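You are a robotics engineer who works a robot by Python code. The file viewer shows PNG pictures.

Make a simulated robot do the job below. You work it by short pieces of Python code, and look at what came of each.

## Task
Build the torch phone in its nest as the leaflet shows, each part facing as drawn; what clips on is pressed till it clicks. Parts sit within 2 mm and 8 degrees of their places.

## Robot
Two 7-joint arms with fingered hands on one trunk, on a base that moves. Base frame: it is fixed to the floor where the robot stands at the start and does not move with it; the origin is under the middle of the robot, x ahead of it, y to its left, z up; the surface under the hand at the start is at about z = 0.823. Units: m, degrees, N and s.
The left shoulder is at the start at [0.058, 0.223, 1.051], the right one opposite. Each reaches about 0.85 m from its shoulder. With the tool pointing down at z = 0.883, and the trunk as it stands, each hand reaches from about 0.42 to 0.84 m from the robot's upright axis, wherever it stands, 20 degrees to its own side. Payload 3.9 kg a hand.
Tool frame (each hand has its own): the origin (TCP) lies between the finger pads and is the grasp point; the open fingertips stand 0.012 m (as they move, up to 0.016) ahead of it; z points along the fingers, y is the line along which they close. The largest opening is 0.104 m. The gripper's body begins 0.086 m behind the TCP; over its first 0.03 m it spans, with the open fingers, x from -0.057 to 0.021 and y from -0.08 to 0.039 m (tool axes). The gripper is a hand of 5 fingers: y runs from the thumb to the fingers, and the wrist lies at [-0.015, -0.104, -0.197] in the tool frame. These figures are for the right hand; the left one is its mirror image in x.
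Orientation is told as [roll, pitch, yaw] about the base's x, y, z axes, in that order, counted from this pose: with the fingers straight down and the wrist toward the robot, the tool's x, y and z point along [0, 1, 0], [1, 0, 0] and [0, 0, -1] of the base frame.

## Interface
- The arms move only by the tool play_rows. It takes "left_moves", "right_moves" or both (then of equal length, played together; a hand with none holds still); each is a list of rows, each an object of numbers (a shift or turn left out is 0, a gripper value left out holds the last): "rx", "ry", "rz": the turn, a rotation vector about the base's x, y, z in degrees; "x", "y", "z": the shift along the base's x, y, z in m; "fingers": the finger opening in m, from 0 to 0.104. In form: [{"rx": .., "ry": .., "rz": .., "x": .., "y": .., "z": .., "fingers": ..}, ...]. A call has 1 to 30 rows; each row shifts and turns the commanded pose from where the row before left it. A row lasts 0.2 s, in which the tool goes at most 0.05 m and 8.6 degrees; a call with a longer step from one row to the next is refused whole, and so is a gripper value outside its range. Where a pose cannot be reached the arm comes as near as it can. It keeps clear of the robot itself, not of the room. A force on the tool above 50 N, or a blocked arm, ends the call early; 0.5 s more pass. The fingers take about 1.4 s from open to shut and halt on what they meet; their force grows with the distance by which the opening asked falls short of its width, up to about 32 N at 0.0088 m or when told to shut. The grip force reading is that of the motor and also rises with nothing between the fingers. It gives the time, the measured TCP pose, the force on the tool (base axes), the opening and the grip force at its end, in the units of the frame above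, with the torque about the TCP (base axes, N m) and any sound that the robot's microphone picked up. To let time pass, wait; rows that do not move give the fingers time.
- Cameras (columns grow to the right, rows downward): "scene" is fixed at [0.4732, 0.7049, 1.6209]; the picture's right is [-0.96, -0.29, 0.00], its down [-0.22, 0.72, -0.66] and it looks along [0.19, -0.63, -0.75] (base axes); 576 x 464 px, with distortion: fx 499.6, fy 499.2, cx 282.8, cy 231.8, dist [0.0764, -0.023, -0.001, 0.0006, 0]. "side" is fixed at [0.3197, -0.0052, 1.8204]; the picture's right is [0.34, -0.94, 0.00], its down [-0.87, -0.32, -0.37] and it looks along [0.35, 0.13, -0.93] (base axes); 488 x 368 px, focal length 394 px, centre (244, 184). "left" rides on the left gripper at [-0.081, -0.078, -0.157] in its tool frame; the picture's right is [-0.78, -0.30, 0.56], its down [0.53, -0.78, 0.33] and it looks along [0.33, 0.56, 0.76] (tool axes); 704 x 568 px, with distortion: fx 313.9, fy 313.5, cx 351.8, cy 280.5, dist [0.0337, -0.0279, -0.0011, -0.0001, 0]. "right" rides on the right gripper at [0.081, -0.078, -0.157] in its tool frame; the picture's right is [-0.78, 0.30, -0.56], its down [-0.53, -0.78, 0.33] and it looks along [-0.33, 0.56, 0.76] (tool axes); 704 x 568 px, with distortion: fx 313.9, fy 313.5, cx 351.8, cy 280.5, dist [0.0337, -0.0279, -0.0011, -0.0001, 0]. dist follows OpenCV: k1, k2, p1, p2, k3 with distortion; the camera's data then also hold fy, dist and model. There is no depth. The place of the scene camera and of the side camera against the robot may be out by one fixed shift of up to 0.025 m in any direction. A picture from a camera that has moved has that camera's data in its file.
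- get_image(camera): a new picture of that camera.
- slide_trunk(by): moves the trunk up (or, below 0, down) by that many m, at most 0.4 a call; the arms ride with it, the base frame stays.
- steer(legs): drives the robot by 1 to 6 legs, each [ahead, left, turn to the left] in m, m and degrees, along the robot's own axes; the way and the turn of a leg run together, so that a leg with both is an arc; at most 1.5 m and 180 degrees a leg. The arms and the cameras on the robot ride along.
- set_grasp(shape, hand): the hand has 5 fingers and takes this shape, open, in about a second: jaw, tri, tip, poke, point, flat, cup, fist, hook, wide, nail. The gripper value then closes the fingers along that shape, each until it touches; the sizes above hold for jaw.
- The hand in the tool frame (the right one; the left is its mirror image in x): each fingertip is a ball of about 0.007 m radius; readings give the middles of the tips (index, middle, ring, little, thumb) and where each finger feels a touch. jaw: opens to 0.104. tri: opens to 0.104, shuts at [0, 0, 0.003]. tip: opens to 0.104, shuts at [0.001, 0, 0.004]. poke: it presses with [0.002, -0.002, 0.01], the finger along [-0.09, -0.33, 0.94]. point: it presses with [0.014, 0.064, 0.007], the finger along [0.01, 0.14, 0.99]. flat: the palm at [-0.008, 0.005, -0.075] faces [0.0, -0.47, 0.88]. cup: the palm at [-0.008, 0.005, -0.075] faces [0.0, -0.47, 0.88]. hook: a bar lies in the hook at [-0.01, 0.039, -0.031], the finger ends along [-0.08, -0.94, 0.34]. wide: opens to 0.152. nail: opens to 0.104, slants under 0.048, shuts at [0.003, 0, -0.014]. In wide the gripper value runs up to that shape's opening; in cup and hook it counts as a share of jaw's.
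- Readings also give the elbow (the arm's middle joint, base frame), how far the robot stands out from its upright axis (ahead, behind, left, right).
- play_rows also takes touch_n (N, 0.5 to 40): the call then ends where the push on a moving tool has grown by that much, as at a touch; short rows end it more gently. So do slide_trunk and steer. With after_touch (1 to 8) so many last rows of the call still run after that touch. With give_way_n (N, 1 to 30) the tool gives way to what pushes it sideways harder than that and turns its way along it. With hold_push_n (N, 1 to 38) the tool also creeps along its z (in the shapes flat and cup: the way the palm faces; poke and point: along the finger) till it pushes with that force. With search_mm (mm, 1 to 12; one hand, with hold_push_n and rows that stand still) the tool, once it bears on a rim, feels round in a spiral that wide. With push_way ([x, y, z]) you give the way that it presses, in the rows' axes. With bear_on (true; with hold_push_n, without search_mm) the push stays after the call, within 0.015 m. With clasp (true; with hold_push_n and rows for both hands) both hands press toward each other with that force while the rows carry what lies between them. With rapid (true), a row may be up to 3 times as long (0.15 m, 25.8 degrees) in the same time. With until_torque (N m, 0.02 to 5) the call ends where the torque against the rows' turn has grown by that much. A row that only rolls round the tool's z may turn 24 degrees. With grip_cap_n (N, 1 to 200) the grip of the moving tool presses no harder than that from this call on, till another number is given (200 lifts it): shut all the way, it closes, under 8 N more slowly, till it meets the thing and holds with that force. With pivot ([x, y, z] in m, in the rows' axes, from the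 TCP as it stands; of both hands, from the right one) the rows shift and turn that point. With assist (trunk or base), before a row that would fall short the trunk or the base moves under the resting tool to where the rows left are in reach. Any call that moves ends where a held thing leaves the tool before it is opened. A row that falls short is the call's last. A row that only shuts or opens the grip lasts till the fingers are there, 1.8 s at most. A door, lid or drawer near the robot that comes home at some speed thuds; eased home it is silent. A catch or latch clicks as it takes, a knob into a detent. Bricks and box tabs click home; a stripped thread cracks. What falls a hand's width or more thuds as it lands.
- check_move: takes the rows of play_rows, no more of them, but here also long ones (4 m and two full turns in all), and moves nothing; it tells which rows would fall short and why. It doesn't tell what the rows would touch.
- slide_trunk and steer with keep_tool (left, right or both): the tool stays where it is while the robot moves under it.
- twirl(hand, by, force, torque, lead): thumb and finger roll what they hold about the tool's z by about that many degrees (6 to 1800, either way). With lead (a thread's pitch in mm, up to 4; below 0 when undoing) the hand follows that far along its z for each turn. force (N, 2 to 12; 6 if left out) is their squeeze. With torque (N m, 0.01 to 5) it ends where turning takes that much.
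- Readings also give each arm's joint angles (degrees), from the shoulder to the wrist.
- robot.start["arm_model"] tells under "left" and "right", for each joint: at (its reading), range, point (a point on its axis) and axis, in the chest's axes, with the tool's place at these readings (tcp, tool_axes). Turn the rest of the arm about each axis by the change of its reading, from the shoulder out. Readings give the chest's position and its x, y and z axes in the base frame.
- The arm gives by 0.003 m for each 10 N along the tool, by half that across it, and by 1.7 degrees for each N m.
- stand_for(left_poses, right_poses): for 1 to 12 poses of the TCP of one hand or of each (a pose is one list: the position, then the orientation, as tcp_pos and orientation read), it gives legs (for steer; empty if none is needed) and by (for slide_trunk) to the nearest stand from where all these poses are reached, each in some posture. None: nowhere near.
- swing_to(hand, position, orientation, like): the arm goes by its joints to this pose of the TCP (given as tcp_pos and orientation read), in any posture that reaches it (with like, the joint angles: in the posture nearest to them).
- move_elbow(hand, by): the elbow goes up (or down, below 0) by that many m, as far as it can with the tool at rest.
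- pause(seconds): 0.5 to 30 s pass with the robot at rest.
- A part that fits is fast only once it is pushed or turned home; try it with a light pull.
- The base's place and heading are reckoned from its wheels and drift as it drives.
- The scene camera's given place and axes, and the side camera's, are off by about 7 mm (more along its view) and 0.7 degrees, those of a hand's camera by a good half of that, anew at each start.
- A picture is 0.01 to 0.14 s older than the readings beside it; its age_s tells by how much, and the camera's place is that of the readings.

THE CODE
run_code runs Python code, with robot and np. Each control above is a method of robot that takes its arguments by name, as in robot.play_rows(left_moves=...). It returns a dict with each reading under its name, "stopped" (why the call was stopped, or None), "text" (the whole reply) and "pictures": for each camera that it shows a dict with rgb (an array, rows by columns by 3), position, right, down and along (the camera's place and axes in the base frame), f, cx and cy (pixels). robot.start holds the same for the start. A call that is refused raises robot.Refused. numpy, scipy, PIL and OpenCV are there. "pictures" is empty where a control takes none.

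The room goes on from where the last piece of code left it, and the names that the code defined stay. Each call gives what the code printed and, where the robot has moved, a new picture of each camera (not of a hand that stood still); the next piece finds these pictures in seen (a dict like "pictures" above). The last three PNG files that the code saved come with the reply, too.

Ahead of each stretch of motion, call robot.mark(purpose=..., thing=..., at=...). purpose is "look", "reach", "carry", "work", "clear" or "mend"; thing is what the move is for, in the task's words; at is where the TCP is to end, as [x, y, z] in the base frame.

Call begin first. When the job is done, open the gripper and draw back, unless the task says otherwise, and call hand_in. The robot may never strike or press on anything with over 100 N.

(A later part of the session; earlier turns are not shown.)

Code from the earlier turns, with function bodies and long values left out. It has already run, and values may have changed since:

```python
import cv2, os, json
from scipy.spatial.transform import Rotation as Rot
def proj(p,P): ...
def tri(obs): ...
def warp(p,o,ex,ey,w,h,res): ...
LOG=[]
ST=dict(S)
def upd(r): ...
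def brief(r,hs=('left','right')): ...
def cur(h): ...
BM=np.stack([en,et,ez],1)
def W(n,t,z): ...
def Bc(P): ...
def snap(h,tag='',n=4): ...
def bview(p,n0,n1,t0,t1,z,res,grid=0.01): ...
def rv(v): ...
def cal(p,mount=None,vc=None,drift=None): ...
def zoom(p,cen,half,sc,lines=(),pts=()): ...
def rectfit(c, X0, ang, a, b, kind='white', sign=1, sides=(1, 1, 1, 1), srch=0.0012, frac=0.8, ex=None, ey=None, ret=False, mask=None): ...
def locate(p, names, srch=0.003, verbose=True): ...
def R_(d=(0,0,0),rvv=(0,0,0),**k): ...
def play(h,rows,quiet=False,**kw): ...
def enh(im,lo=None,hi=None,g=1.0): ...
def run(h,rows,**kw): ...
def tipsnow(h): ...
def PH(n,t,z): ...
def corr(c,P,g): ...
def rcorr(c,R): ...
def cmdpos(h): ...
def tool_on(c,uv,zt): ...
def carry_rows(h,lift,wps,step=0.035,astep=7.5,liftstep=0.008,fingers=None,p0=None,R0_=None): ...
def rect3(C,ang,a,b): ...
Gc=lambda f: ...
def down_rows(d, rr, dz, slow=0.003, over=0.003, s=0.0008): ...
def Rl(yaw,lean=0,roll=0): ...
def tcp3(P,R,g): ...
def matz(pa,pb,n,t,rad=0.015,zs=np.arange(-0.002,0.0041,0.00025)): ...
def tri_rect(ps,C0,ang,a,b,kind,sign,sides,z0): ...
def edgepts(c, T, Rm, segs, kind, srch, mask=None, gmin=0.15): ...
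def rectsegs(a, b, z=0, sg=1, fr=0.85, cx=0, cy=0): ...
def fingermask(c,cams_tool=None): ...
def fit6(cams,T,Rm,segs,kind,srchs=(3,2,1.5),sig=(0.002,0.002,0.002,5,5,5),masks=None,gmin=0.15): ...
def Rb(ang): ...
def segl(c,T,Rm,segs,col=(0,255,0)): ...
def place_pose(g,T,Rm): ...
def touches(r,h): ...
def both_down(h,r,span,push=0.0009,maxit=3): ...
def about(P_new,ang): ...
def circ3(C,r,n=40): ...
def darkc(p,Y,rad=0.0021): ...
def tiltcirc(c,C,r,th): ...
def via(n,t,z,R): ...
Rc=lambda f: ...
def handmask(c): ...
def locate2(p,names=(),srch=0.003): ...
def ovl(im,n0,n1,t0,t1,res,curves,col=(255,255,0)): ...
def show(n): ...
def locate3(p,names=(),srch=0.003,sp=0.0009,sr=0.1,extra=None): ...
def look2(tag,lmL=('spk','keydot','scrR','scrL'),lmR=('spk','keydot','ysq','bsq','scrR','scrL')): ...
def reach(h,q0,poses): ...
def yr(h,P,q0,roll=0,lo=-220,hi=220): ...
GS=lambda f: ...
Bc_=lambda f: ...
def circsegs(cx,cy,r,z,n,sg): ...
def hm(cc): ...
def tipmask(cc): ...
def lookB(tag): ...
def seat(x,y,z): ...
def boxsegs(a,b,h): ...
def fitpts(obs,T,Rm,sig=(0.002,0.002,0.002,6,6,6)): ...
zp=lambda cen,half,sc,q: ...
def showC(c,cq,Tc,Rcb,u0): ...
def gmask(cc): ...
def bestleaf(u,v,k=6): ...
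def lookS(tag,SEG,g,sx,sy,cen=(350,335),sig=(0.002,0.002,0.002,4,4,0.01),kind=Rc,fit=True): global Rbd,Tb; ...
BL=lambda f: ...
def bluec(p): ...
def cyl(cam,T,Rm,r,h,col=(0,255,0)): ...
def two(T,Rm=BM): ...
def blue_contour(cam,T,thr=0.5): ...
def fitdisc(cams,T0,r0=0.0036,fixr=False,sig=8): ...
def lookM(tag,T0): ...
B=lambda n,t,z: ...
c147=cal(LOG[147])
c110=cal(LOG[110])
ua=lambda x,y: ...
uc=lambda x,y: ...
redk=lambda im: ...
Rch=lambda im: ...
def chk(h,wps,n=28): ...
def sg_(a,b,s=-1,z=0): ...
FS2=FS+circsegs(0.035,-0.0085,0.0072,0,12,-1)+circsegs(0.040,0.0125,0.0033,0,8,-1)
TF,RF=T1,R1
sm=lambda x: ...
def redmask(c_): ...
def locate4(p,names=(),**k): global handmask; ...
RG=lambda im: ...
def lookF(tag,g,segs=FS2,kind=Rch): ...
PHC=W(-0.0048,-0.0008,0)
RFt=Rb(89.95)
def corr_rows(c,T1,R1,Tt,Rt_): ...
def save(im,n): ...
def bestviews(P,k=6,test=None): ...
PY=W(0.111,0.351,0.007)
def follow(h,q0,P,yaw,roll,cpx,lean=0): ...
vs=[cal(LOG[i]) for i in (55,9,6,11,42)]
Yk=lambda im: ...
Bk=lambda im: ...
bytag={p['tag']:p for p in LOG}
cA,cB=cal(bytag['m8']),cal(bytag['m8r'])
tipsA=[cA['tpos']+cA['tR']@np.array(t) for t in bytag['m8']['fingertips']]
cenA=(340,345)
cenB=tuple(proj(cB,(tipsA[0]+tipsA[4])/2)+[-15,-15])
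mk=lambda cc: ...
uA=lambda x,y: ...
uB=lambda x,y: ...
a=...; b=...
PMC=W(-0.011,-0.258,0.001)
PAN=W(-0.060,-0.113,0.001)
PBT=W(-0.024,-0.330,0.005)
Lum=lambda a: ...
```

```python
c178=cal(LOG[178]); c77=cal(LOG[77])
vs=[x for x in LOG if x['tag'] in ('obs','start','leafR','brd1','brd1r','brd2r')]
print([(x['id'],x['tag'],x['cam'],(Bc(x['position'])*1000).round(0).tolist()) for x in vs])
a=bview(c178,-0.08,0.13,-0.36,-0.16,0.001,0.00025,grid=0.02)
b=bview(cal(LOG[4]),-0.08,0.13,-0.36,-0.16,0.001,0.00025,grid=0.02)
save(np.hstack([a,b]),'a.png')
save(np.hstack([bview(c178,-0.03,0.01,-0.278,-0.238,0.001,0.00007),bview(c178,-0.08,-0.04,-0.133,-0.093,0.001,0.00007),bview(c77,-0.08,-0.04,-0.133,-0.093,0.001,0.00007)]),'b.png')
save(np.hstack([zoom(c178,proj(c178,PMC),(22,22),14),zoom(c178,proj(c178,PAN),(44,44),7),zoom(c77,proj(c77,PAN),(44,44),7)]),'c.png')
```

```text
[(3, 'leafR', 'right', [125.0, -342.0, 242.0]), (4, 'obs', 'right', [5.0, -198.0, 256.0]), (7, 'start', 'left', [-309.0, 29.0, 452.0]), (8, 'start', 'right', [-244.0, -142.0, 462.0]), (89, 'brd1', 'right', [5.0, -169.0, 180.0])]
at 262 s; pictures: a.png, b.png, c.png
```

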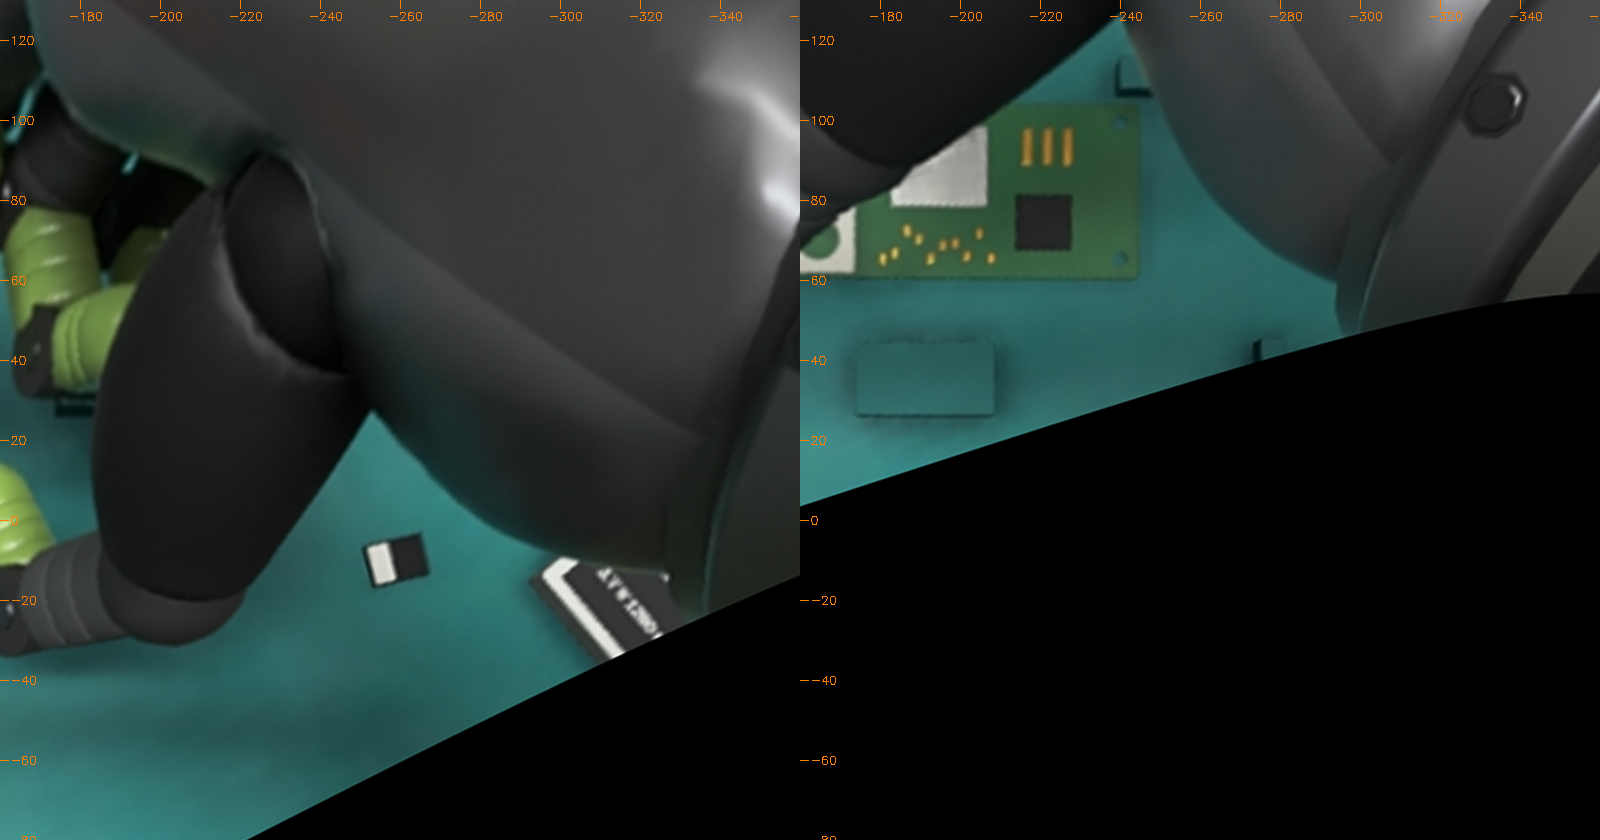

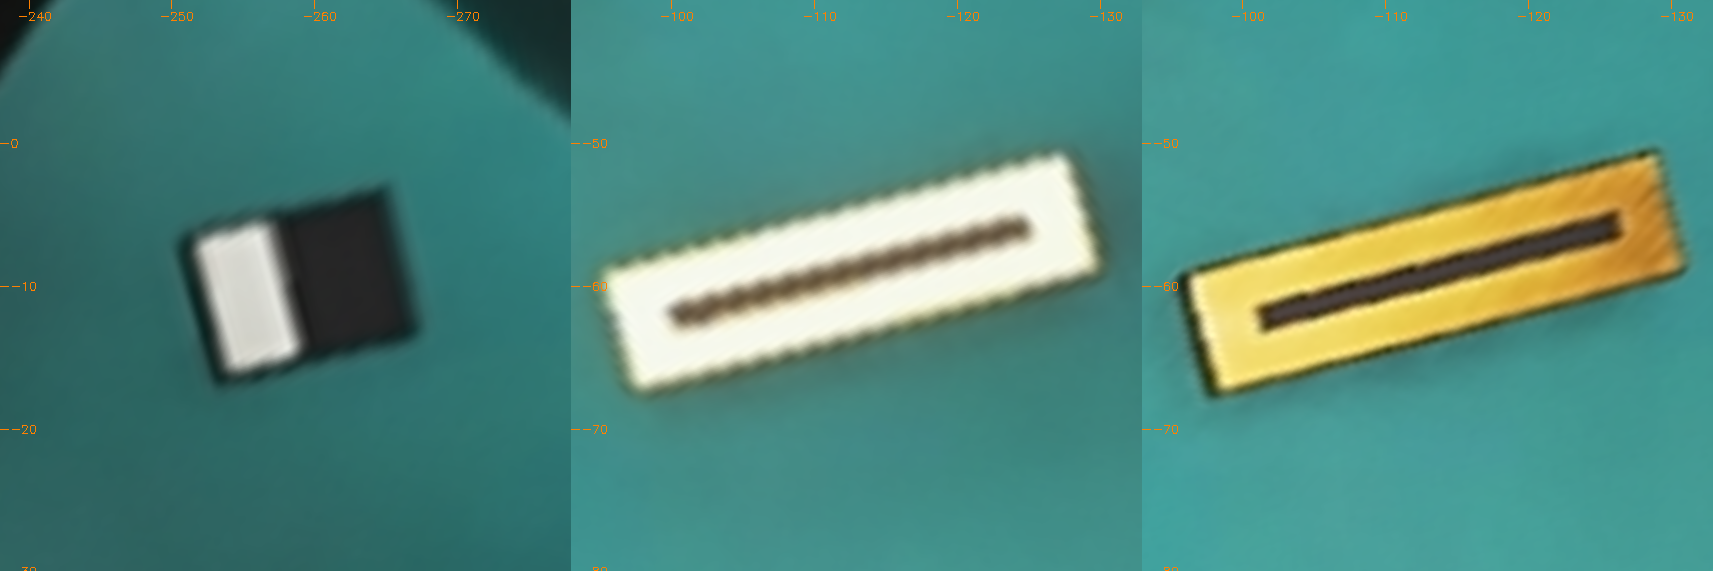

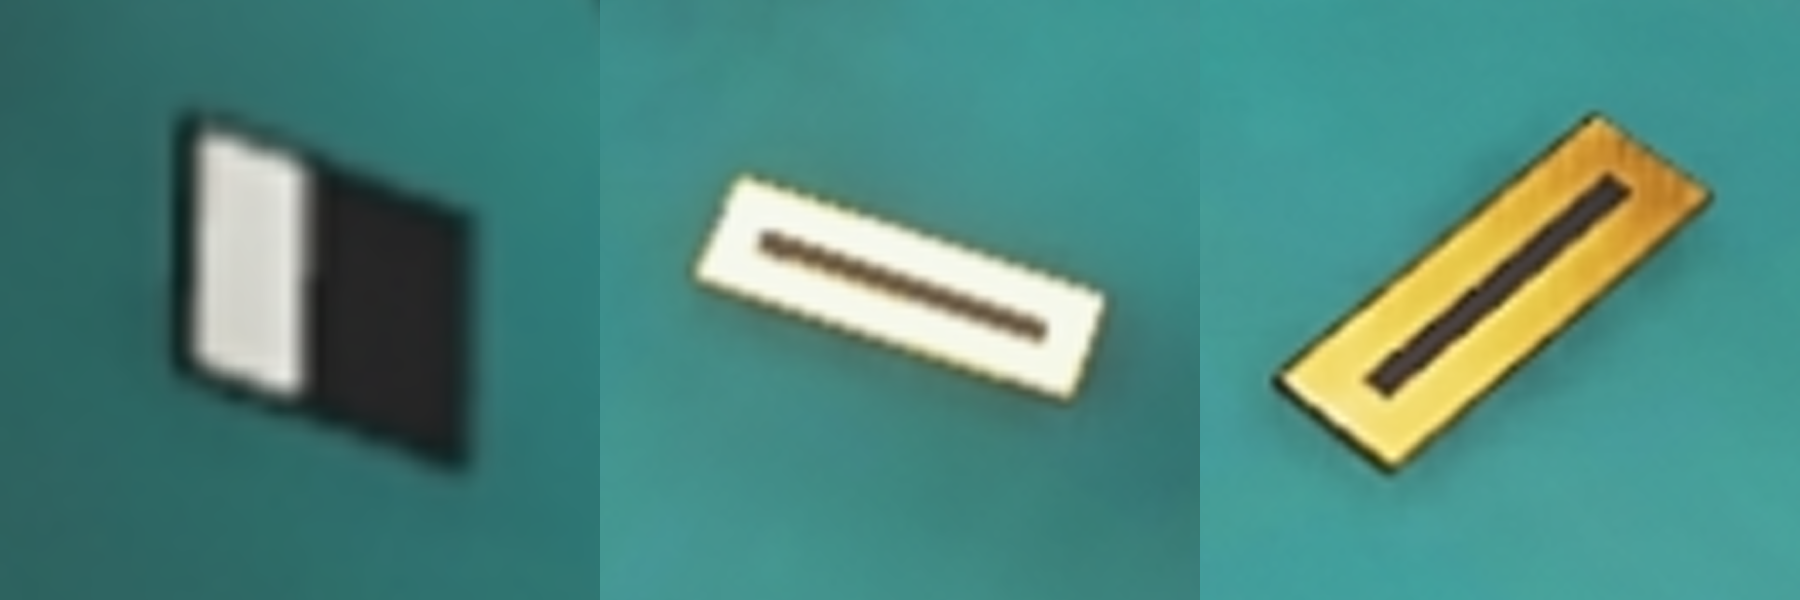

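```python
pLo=W(0.012,0.085,0.048); RLo=Rl(0,0,-22)
robot.mark(purpose='clear',thing='mid-frame',at=[float(v) for v in pLo])
r=play('left',[R_([0,0,0.0028],fingers=0.066),R_(),R_(),R_([0,0,0.002]),R_([0,0,0.008]),R_([0,0,0.012])]); print(np.array(ST['left_fingertips'])[[0,1,4]]*1000, r.get('heard'))
p0,R0_=cur('left'); N=24
w=np.ones(N); w[[0,-1]]=0.45; w[[1,-2]]=0.8; u=np.r_[0,np.cumsum(w)]/w.sum()
y0=-180.0; base0=Rl(y0,0,0); res0=Rot.from_matrix(R0_@base0.T).as_rotvec()
Ps=[p0+(pLo-p0)*sm(s)+[0,0,0.008*np.sin(np.pi*s)] for s in u]
Rs=[rv(res0*(1-s))@Rl(y0*(1-s),0,-22*sm((s-0.4)/0.6)) for s in u]
rows=[R_(Ps[i+1]-Ps[i],np.degrees(Rot.from_matrix(Rs[i+1]@Rs[i].T).as_rotvec())) for i in range(N)]
print(max(np.linalg.norm([x['rx'],x['ry'],x['rz']]) for x in rows))
r=run('left',rows)
r=upd(robot.set_grasp(shape='nail',hand='left')); brief(r,('left',))
TFr=PHC+[0,0,0.024]
p=snap('left','g1',n=5); c=locate4(p,['scrL','scrR']); q=snap('right','g1r',n=6); cq=locate4(q,['scrR','scrL'])
TFr,RFr=fit6([c,cq],TFr,RFt,FS2,RG,sig=(0.002,0.002,0.002,1,1,3),masks=[gmask(c),gmask(cq)],gmin=1.5)
save(np.hstack([enh(zoom(c,proj(c,TFr),(110,100),4,segl(c,TFr,RFr,FS2)),g=0.8),enh(zoom(cq,proj(cq,TFr),(110,100),4,segl(cq,TFr,RFr,FS2)),g=0.8)]),'a.png')
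```

```text
t=263.6 stopped=None
 left p=[0.634, 0.102, 0.8676] o=[0.3, -0.4, 157.6] F=[1.0, -0.5, -0.1] T=[-0.01, 0.01, -0.01] gap=0.0653 gf=0.0 q=[106.6, -7.2, -107.0, 33.2, 133.2, -114.7, -137.4]
 left joints allow a turn about the tool's z of: [30.0, -130.0]
 bench [-6.8  5.9 44.6] tips [[-9.5, 40.4, 4.0], [1.1, -40.4, 2.8]]
[[ -9.5  40.4   4. ]
 [  9.2  40.4   3.6]
 [  1.1 -40.4   2.8]] None
8.352481498657802
t=269.5 stopped=None
 left p=[0.6818, 0.1672, 0.87] o=[-22.1, 0.0, -22.5] F=[0.5, 0.5, -0.1] T=[-0.03, 0.03, 0.03] gap=0.0653 gf=0.1 q=[123.6, 40.3, -120.4, 112.3, 63.6, -41.5, 94.6]
 left joints allow a turn about the tool's z of: [30.0, -150.0]
 bench [12.5 84.4 47. ] tips [[-9.5, 40.4, 4.0], [-0.3, -41.1, 3.1]]
t=270.4 stopped=None
 left p=[0.6817, 0.1672, 0.8701] o=[-22.1, 0.0, -22.5] F=[-0.2, -0.4, 0.6] T=[0.02, 0.0, 0.03] gap=0.0976 gf=0.2 q=[123.6, 40.3, -120.4, 112.3, 63.6, -41.4, 94.6]
locate3 ['scrL'] 344 [ 0.16 -0.31  0.4  -0.04  0.07  0.03] sd [0.08 0.07 0.19] lm res [-0.1 -0. ] tcp [13.33 84.95 49.16]
locate3 ['scrR'] 315 [1.39 0.65 0.24 0.18 0.07 0.04] sd [0.11 0.07 0.28] lm res [0.4 0.4] tcp [  -0.22 -146.44   35.59]
 fit [-4.75 -0.95 23.8 ] rot(n,t,z) [ 0.4 -0.  89.7] pts [[42, 73, 30, 45, 26, 63, 2, 2, 2, 2, 2, 2, 2, 2, 2, 2, 2, 2, 2, 2, 2, 2, 2, 2, 2, 2], [42, 63, 27, 40, 24, 56, 2, 2, 2, 2, 3, 2, 2, 2, 2, 2, 2, 2, 2, 2, 2, 2, 2, 2, 2, 2]] med 0.07 sd [0.03 0.04 0.06 0.06 0.14 0.04]
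at 270 s; pictures: scene, left, side, a.png
```

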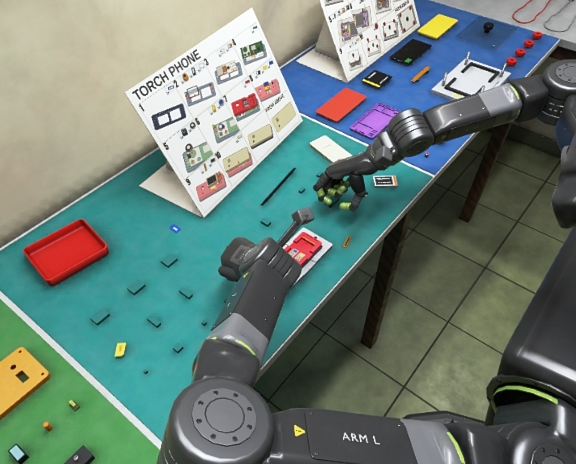

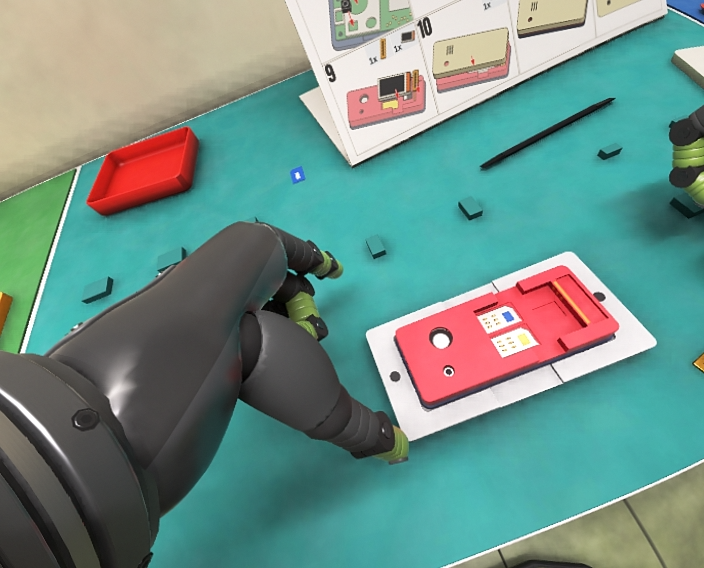

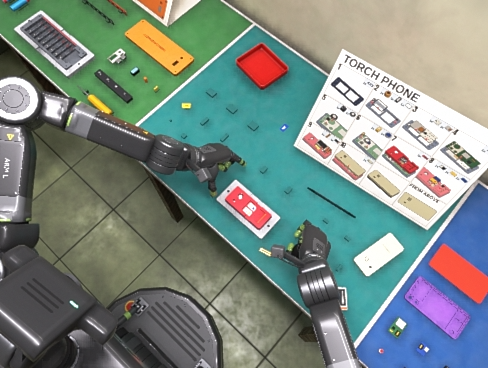

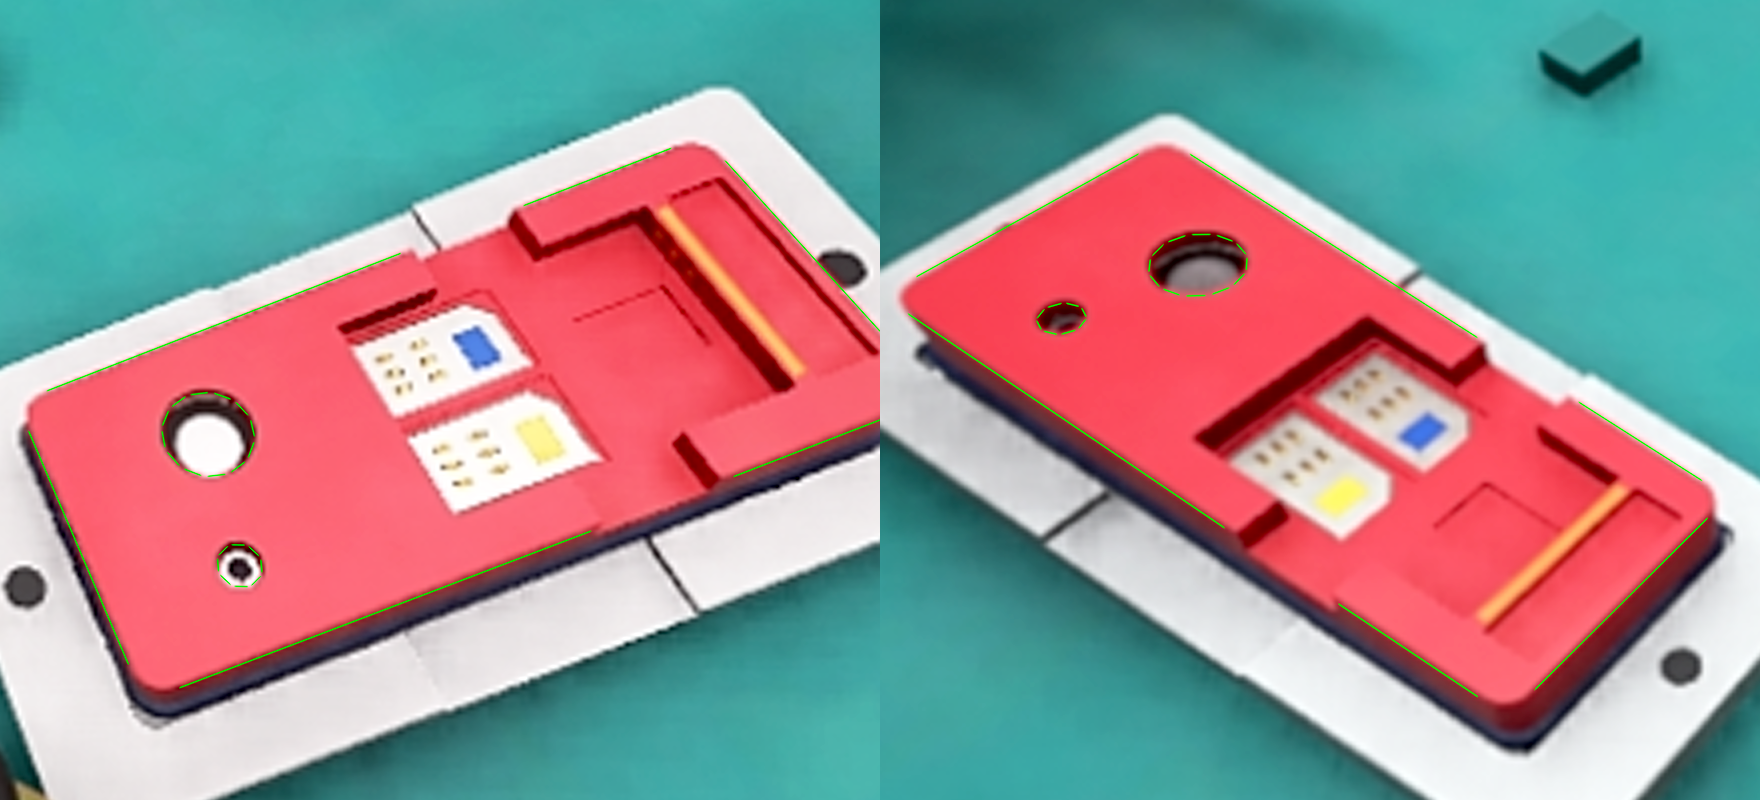

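```python
def fview(cc,T,Rm,z,x0=12,x1=-64,y0=-22,y1=22,res=0.085):
    # frame coords: x to the left, y toward the robot (down)
    w=int((x0-x1)/res); h=int((y1-y0)/res)
    im=warp(cc,T+Rm@np.array([x0,y0,z])*1e-3,-Rm[:,0],Rm[:,1],w,h,res*1e-3).copy()
    for x in range(10,-65,-5): px=int((x0-x)/res); cv2.line(im,(px,0),(px,7),(0,0,0),1); cv2.putText(im,str(x),(px-10,18),0,0.35,(0,0,0),1)
    for y in range(-20,21,5): py=int((y-y0)/res); cv2.line(im,(0,py),(7,py),(0,0,0),1); cv2.putText(im,str(y),(9,py+4),0,0.35,(0,0,0),1)
    return im
TF0,RF0=TF,RF
ims=[fview(c,TFr,RFr,-5.8),fview(cq,TFr,RFr,-5.8),fview(c147,TF0,RF0,-5.8),fview(c110,TF0,RF0,-5.8)]
save(np.vstack([np.hstack(ims[:2]),np.hstack(ims[2:])]),'a.png')
ims=[fview(c,TFr,RFr,0),fview(cq,TFr,RFr,0),fview(c147,TF0,RF0,0),fview(c110,TF0,RF0,0)]
save(np.vstack([np.hstack(ims[:2]),np.hstack(ims[2:])]),'b.png')
```

```text
at 270 s; pictures: a.png, b.png
```

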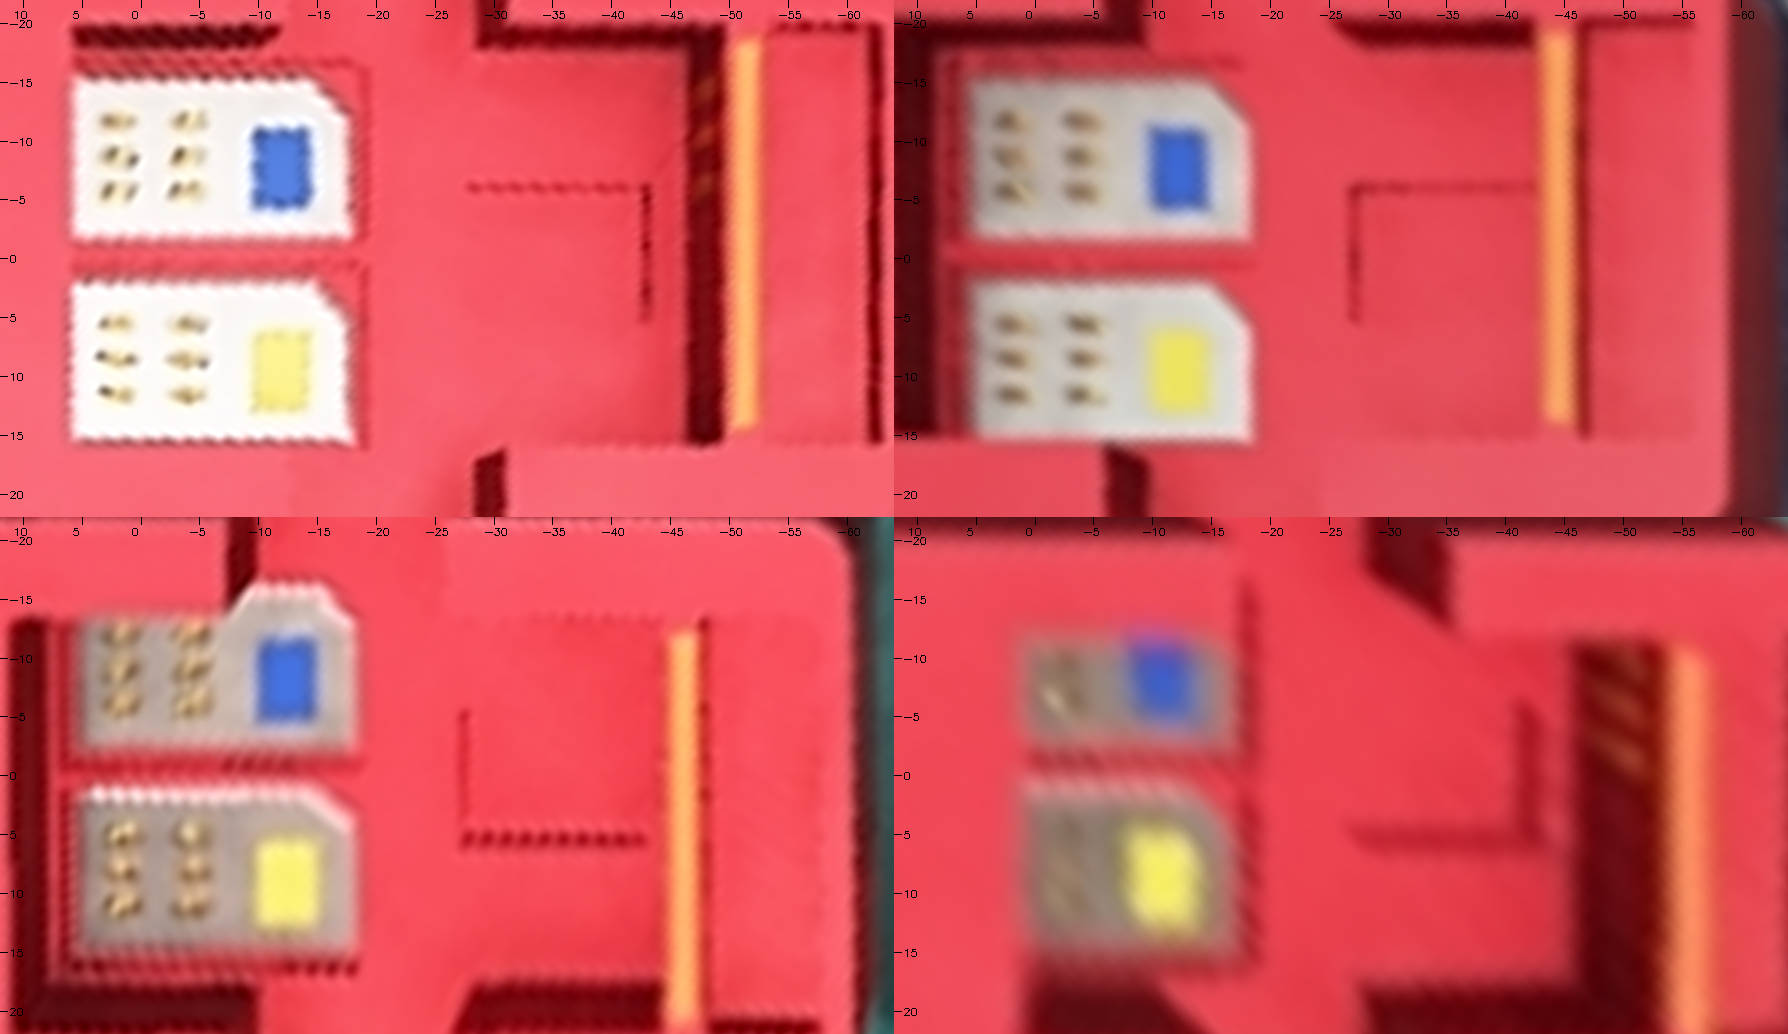

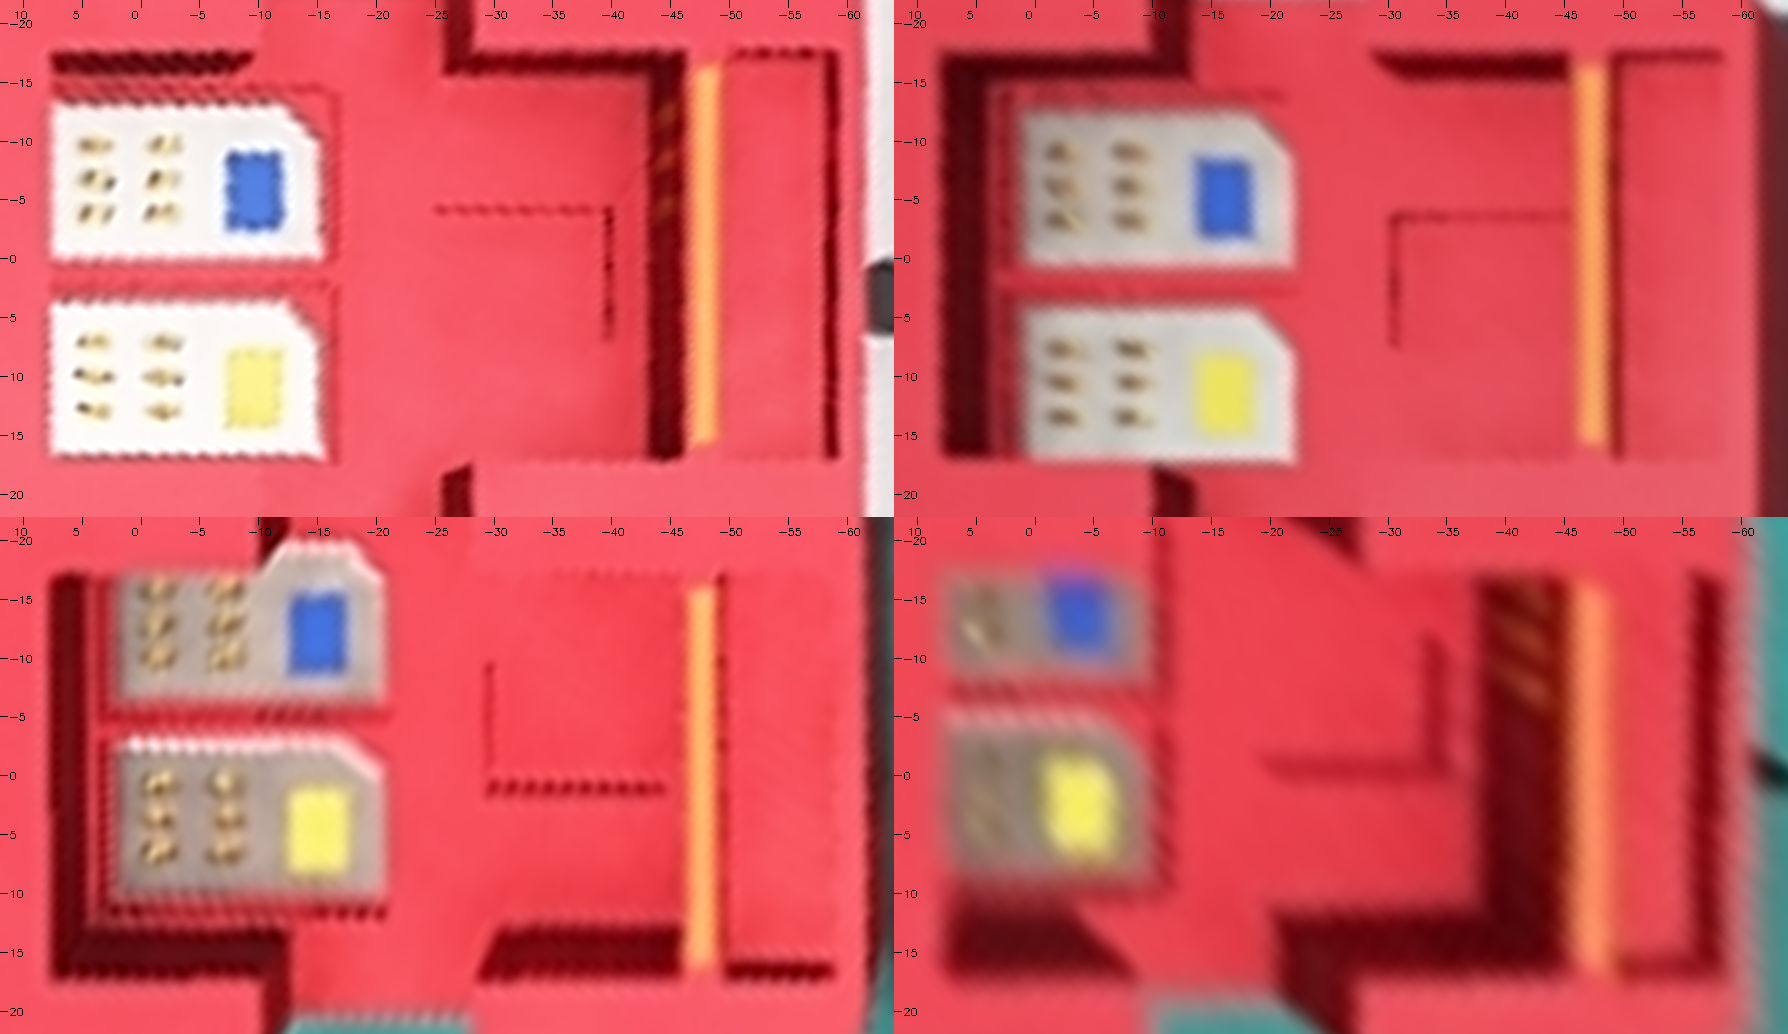

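```python
SEAT={'mem':(-35.15,0,-6.7),'ysim':(-6.2,8.7,-6.8),'bsim':(-6.2,-8.7,-6.8),'ant':(-54.2,0,-2.0),'bat':(-19.3,0,-5.8)}
Gch=lambda im: im[...,1]
o=rectfit(cq,W(-0.010,-0.259,0.001),103.5,0.0073,0.0053,kind=lambda im:-np.abs(im[...,1]-im[...,0]),srch=0.001,frac=0.7); print(o)
PMC=W(-0.010,-0.259,0.0002); GR=np.array([-0.0012,-0.0015,-0.0072])
RgC=Rl(13.5,0.5,22); pG=PMC-RgC@GR; print(Bc(pG)*1000)
robot.mark(purpose='reach',thing='memory card',at=[float(v) for v in pG])
rows=carry_rows('right',0,[(pG+B(0,18,20),RgC),(pG+[0,0,0.006],RgC)],step=0.025,fingers=0.012)
r=run('right',rows); print(np.array(ST['right_fingertips'])[[0,4]]*1000)
q=snap('right','c1r',n=5); cq=locate4(q,['scrR'])
o=rectfit(cq,W(-0.010,-0.259,0.001),103.5,0.0073,0.0053,kind=lambda im:-np.abs(im[...,1]-im[...,0]),srch=0.0012,frac=0.7,mask=gmask(cq)); print(o)
save(enh(zoom(cq,proj(cq,PMC)+[0,-10],(70,70),8),g=0.7),'a.png')
```

```text
{'C': array([ 0.5297, -0.1416,  0.824 ]), 'b': array([  -9.91, -259.11,    1.  ]), 'ang': 103.33, 'size': array([14.82, 10.81]), 'n': [12, 17, 12, 17], 'rms': 0.05}
[  -9.378  -254.9326   -6.0129]
t=272.9 stopped=None
 right p=[0.533, -0.1346, 0.8226] o=[22.0, -0.5, -9.0] F=[0.3, -0.1, 0.0] T=[0.02, -0.02, 0.0] gap=0.012 gf=0.1 q=[103.1, 70.9, -103.5, 107.8, -89.9, 37.3, -149.8]
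 right joints allow a turn about the tool's z of: [350.0, -10.0]
 bench [  -9.5 -251.4   -0.4] tips [[2.8, 13.3, -13.1], [1.6, -13.6, -14.7]]
[[  2.8  13.3 -13.1]
 [  1.6 -13.6 -14.7]]
locate3 ['scrR'] 153 [ 0.98  0.06  0.74 -0.03  0.03  0.01] sd [0.29 0.22 0.37] lm res [0.8 0.7] tcp [  -8.5  -251.18    0.6 ]
{'C': array([ 0.5301, -0.1416,  0.824 ]), 'b': array([  -9.48, -258.95,    1.  ]), 'ang': 105.94, 'size': array([14.78, 10.6 ]), 'n': [1, 0, 1, 5], 'rms': 0.03}
at 273 s; pictures: scene, right, left, side, a.png
```

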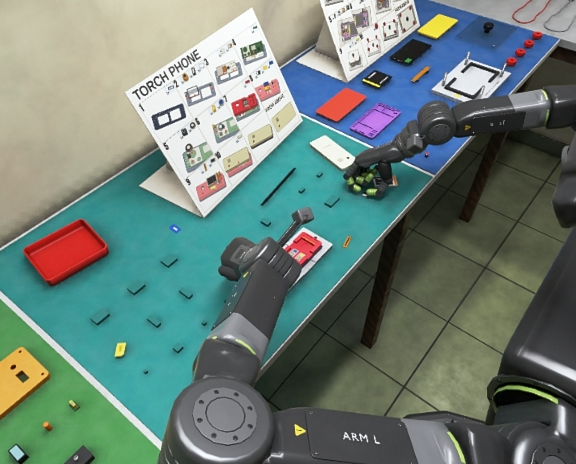

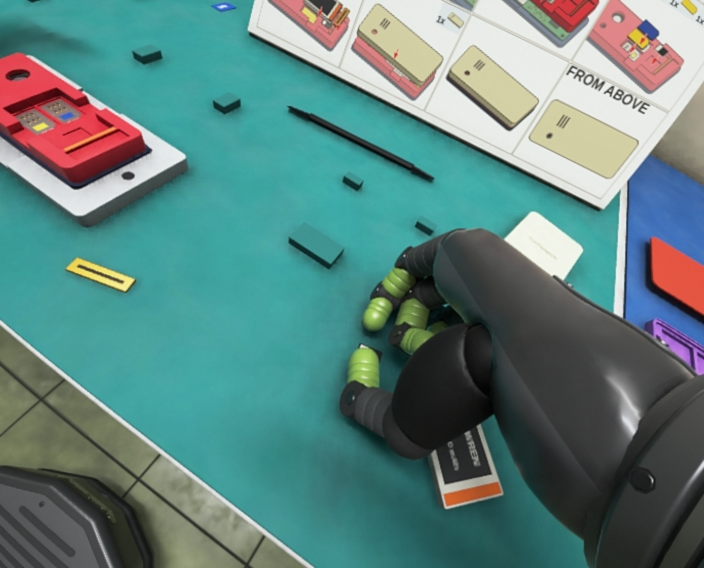

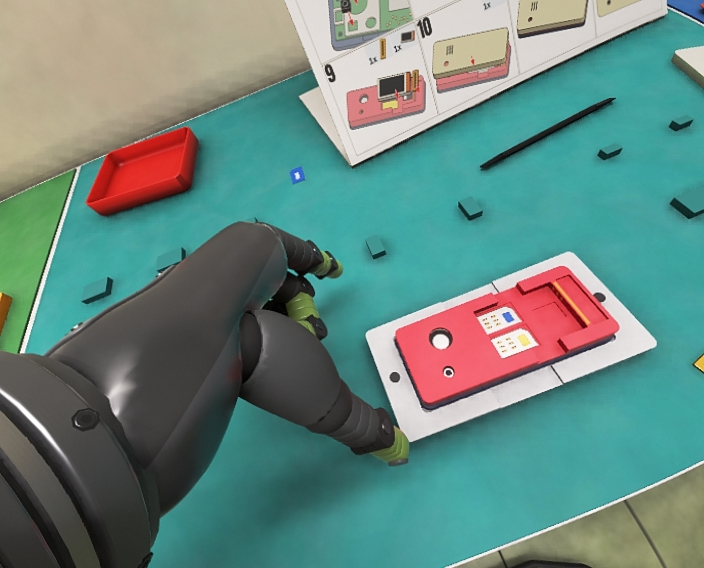

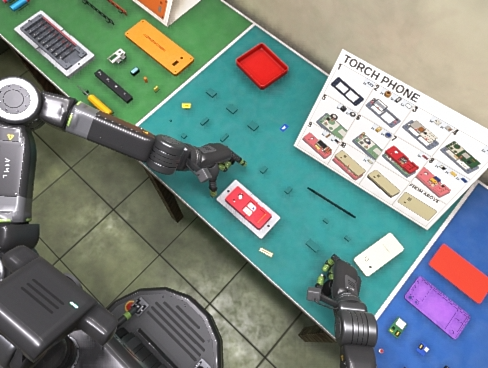

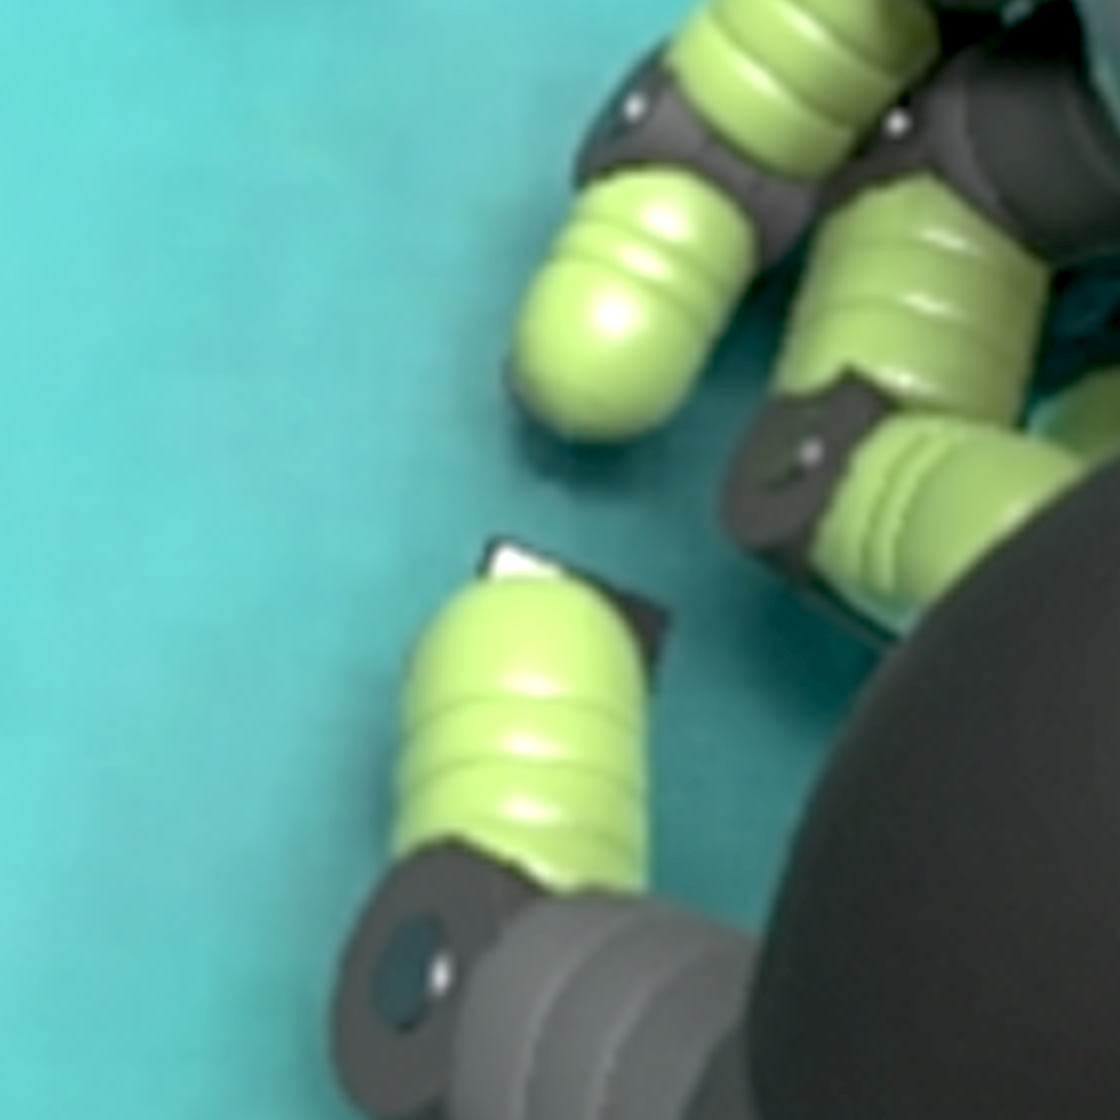

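```python
PMC=W(-0.0099,-0.2591,0.0002); GR=np.array([-0.0012,-0.0005,-0.0072]); pG=PMC-RgC@GR
d=pG-cq['tpos']; print(BM.T@d*1000)
rows=down_rows([d[0],d[1],0],rcorr(cq,RgC),-d[2],slow=0.002,over=0.004,s=0.0007)
rows=[R_([d[0]*0.6,d[1]*0.6,-0.001],rcorr(cq,RgC)),R_([d[0]*0.4,d[1]*0.4,-0.0015]),R_([0,0,-0.0015])]+[R_([0,0,-0.0007])]*11
r=play('right',rows,touch_n=3.0)
def tinfo(r,h,c_=None):
    tc=touches(r,h); p,R=(cur(h) if c_ is None else (c_['tpos'],c_['tR'])); tips=np.array(ST[h+'_fingertips'])
    for i in range(5):
        if tc[i] is not None and len(tc[i]): print(' finger',i,'tool',(np.array(tc[i])*1000).round(1),'rel tip',((np.array(tc[i])-tips[i])*1000).round(1),'bench',(Bc(p+R@np.array(tc[i]))*1000).round(1))
    print(' tips bench',[(Bc(p+R@t)*1000).round(1).tolist() for t in tips[[0,4]]])
q=snap('right','c2r',n=4); cq=locate4(q,['scrR']); tinfo(r,'right',cq)
save(enh(zoom(cq,proj(cq,PMC)+[0,-10],(45,45),10),g=0.7),'a.png')
```

```text
[-1.7506 -4.0896 -6.6172]
t=275.6 stopped=stopped in row 11 (right hand): the force on the tool changed by as much as was asked; the commanded pose now lies on the row's line, as far along as the tool got
 right p=[0.5301, -0.1394, 0.8169] o=[22.0, -0.5, -9.0] F=[-0.6, -0.7, 0.4] T=[0.01, 0.0, -0.03] gap=0.0127 gf=0.1 q=[102.2, 71.4, -103.5, 107.6, -89.6, 36.7, -150.9]
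 right_touch: [[-0.002, 0.0169, -0.0079], -, -, -, [-0.0022, -0.0168, -0.0081]] | right joints allow a turn about the tool's z of: [350.0, -10.0] | stopped in row 11 (right hand): the force on the tool changed by as much as was asked; the commanded pose now lies on the row's line, as far along as the tool got
 bench [ -10.4 -256.9   -6.1] tips [[2.8, 13.3, -13.1], [1.6, -13.6, -14.7]]
locate3 ['scrR'] 147 [ 0.72  0.94  0.85 -0.02  0.07 -0.01] sd [0.3  0.24 0.38] lm res [0.8 0.7] tcp [  -9.88 -255.52   -5.75]
 finger 0 tool [-2.  16.9 -7.9] rel tip [-4.8  3.6  5.2] bench [   7.6 -256.3    1. ]
 finger 4 tool [ -2.2 -16.8  -8.1] rel tip [-3.8 -3.2  6.6] bench [ -25.1 -264.4    0.8]
 tips bench [[3.5, -254.7, 7.6], [-22.3, -262.6, 8.4]]
at 276 s; pictures: scene, right, side, a.png
```

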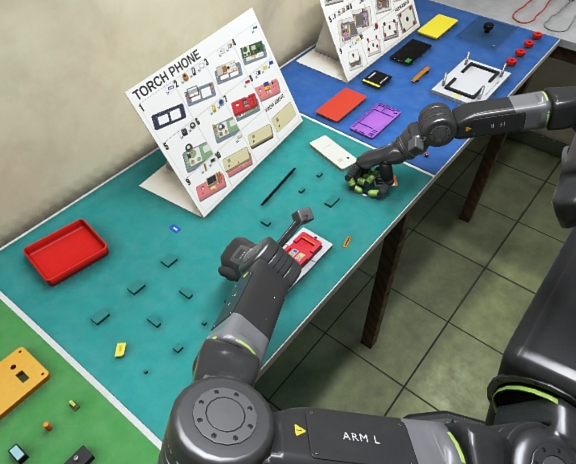

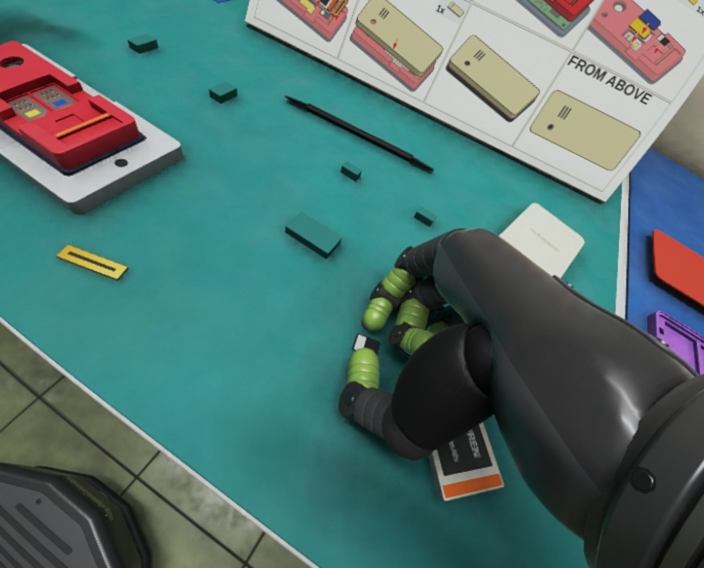

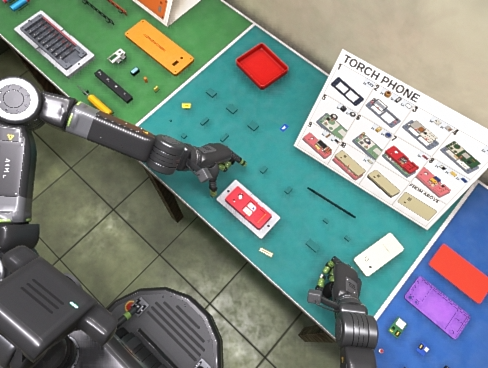

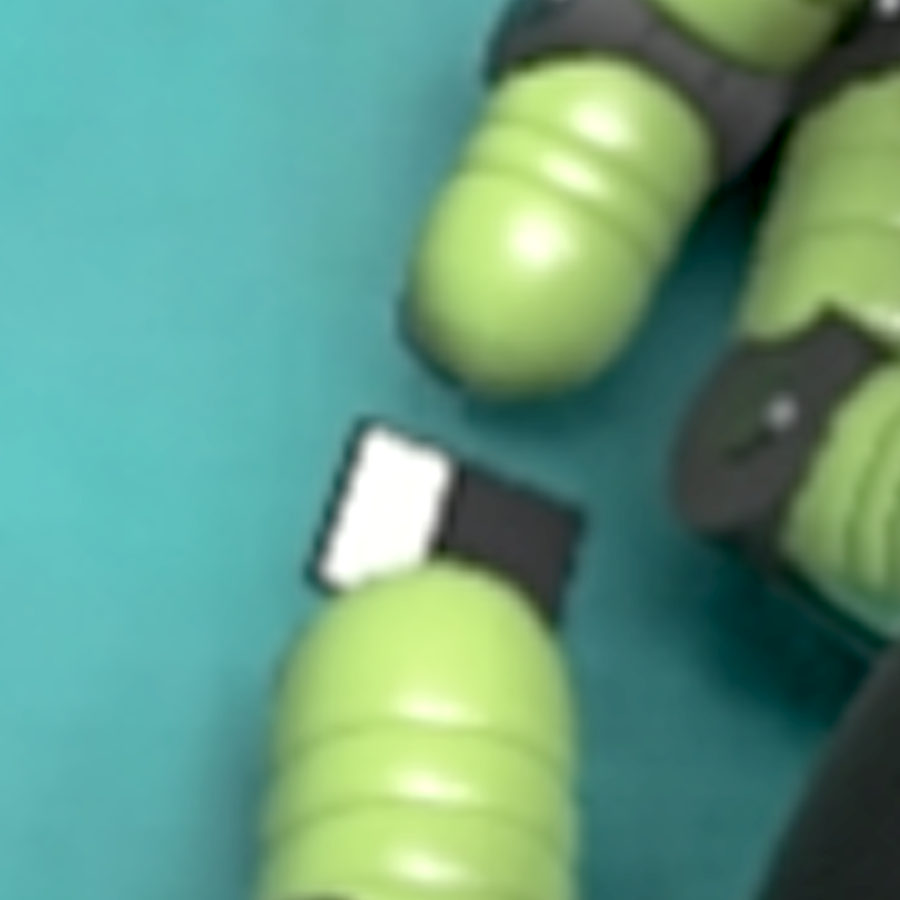

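```python
r=play('right',[R_(),R_(fingers=0.0),R_(),R_()],grip_cap_n=3.5,hold_push_n=3.5,push_way=[0,0,-1])
q=snap('right','c3r',n=4); cq=locate4(q,['scrR']); tinfo(r,'right',cq)
save(enh(zoom(cq,proj(cq,PMC)+[0,-10],(45,45),10),g=0.7),'a.png')
```

```text
t=277.0 stopped=None
 right p=[0.5305, -0.1395, 0.8168] o=[22.0, -0.5, -9.0] F=[0.2, 0.3, 2.5] T=[0.0, -0.01, 0.01] gap=0.0057 gf=3.1 q=[102.1, 71.4, -103.5, 107.5, -89.7, 36.5, -151.0]
 right_touch: [[-0.0015, 0.0074, -0.0082], -, -, -, [-0.0008, -0.0084, -0.0074]] | right joints allow a turn about the tool's z of: [350.0, -10.0]
 bench [ -10.  -256.9   -6.2] tips [[4.0, 8.8, -12.8], [3.1, -12.5, -14.7]]
locate3 ['scrR'] 146 [ 0.67  0.97  0.86 -0.02  0.06 -0.01] sd [0.3  0.24 0.38] lm res [0.7 0.8] tcp [  -9.51 -255.46   -5.79]
 finger 0 tool [-1.5  7.4 -8.2] rel tip [-5.5 -1.4  4.6] bench [  -1.3 -258.1    1.3]
 finger 4 tool [-0.8 -8.4 -7.4] rel tip [-3.9  4.1  7.3] bench [ -16.9 -260.8    0.7]
 tips bench [[-0.8, -254.5, 7.7], [-21.2, -260.9, 8.9]]
at 277 s; pictures: scene, right, side, a.png
```

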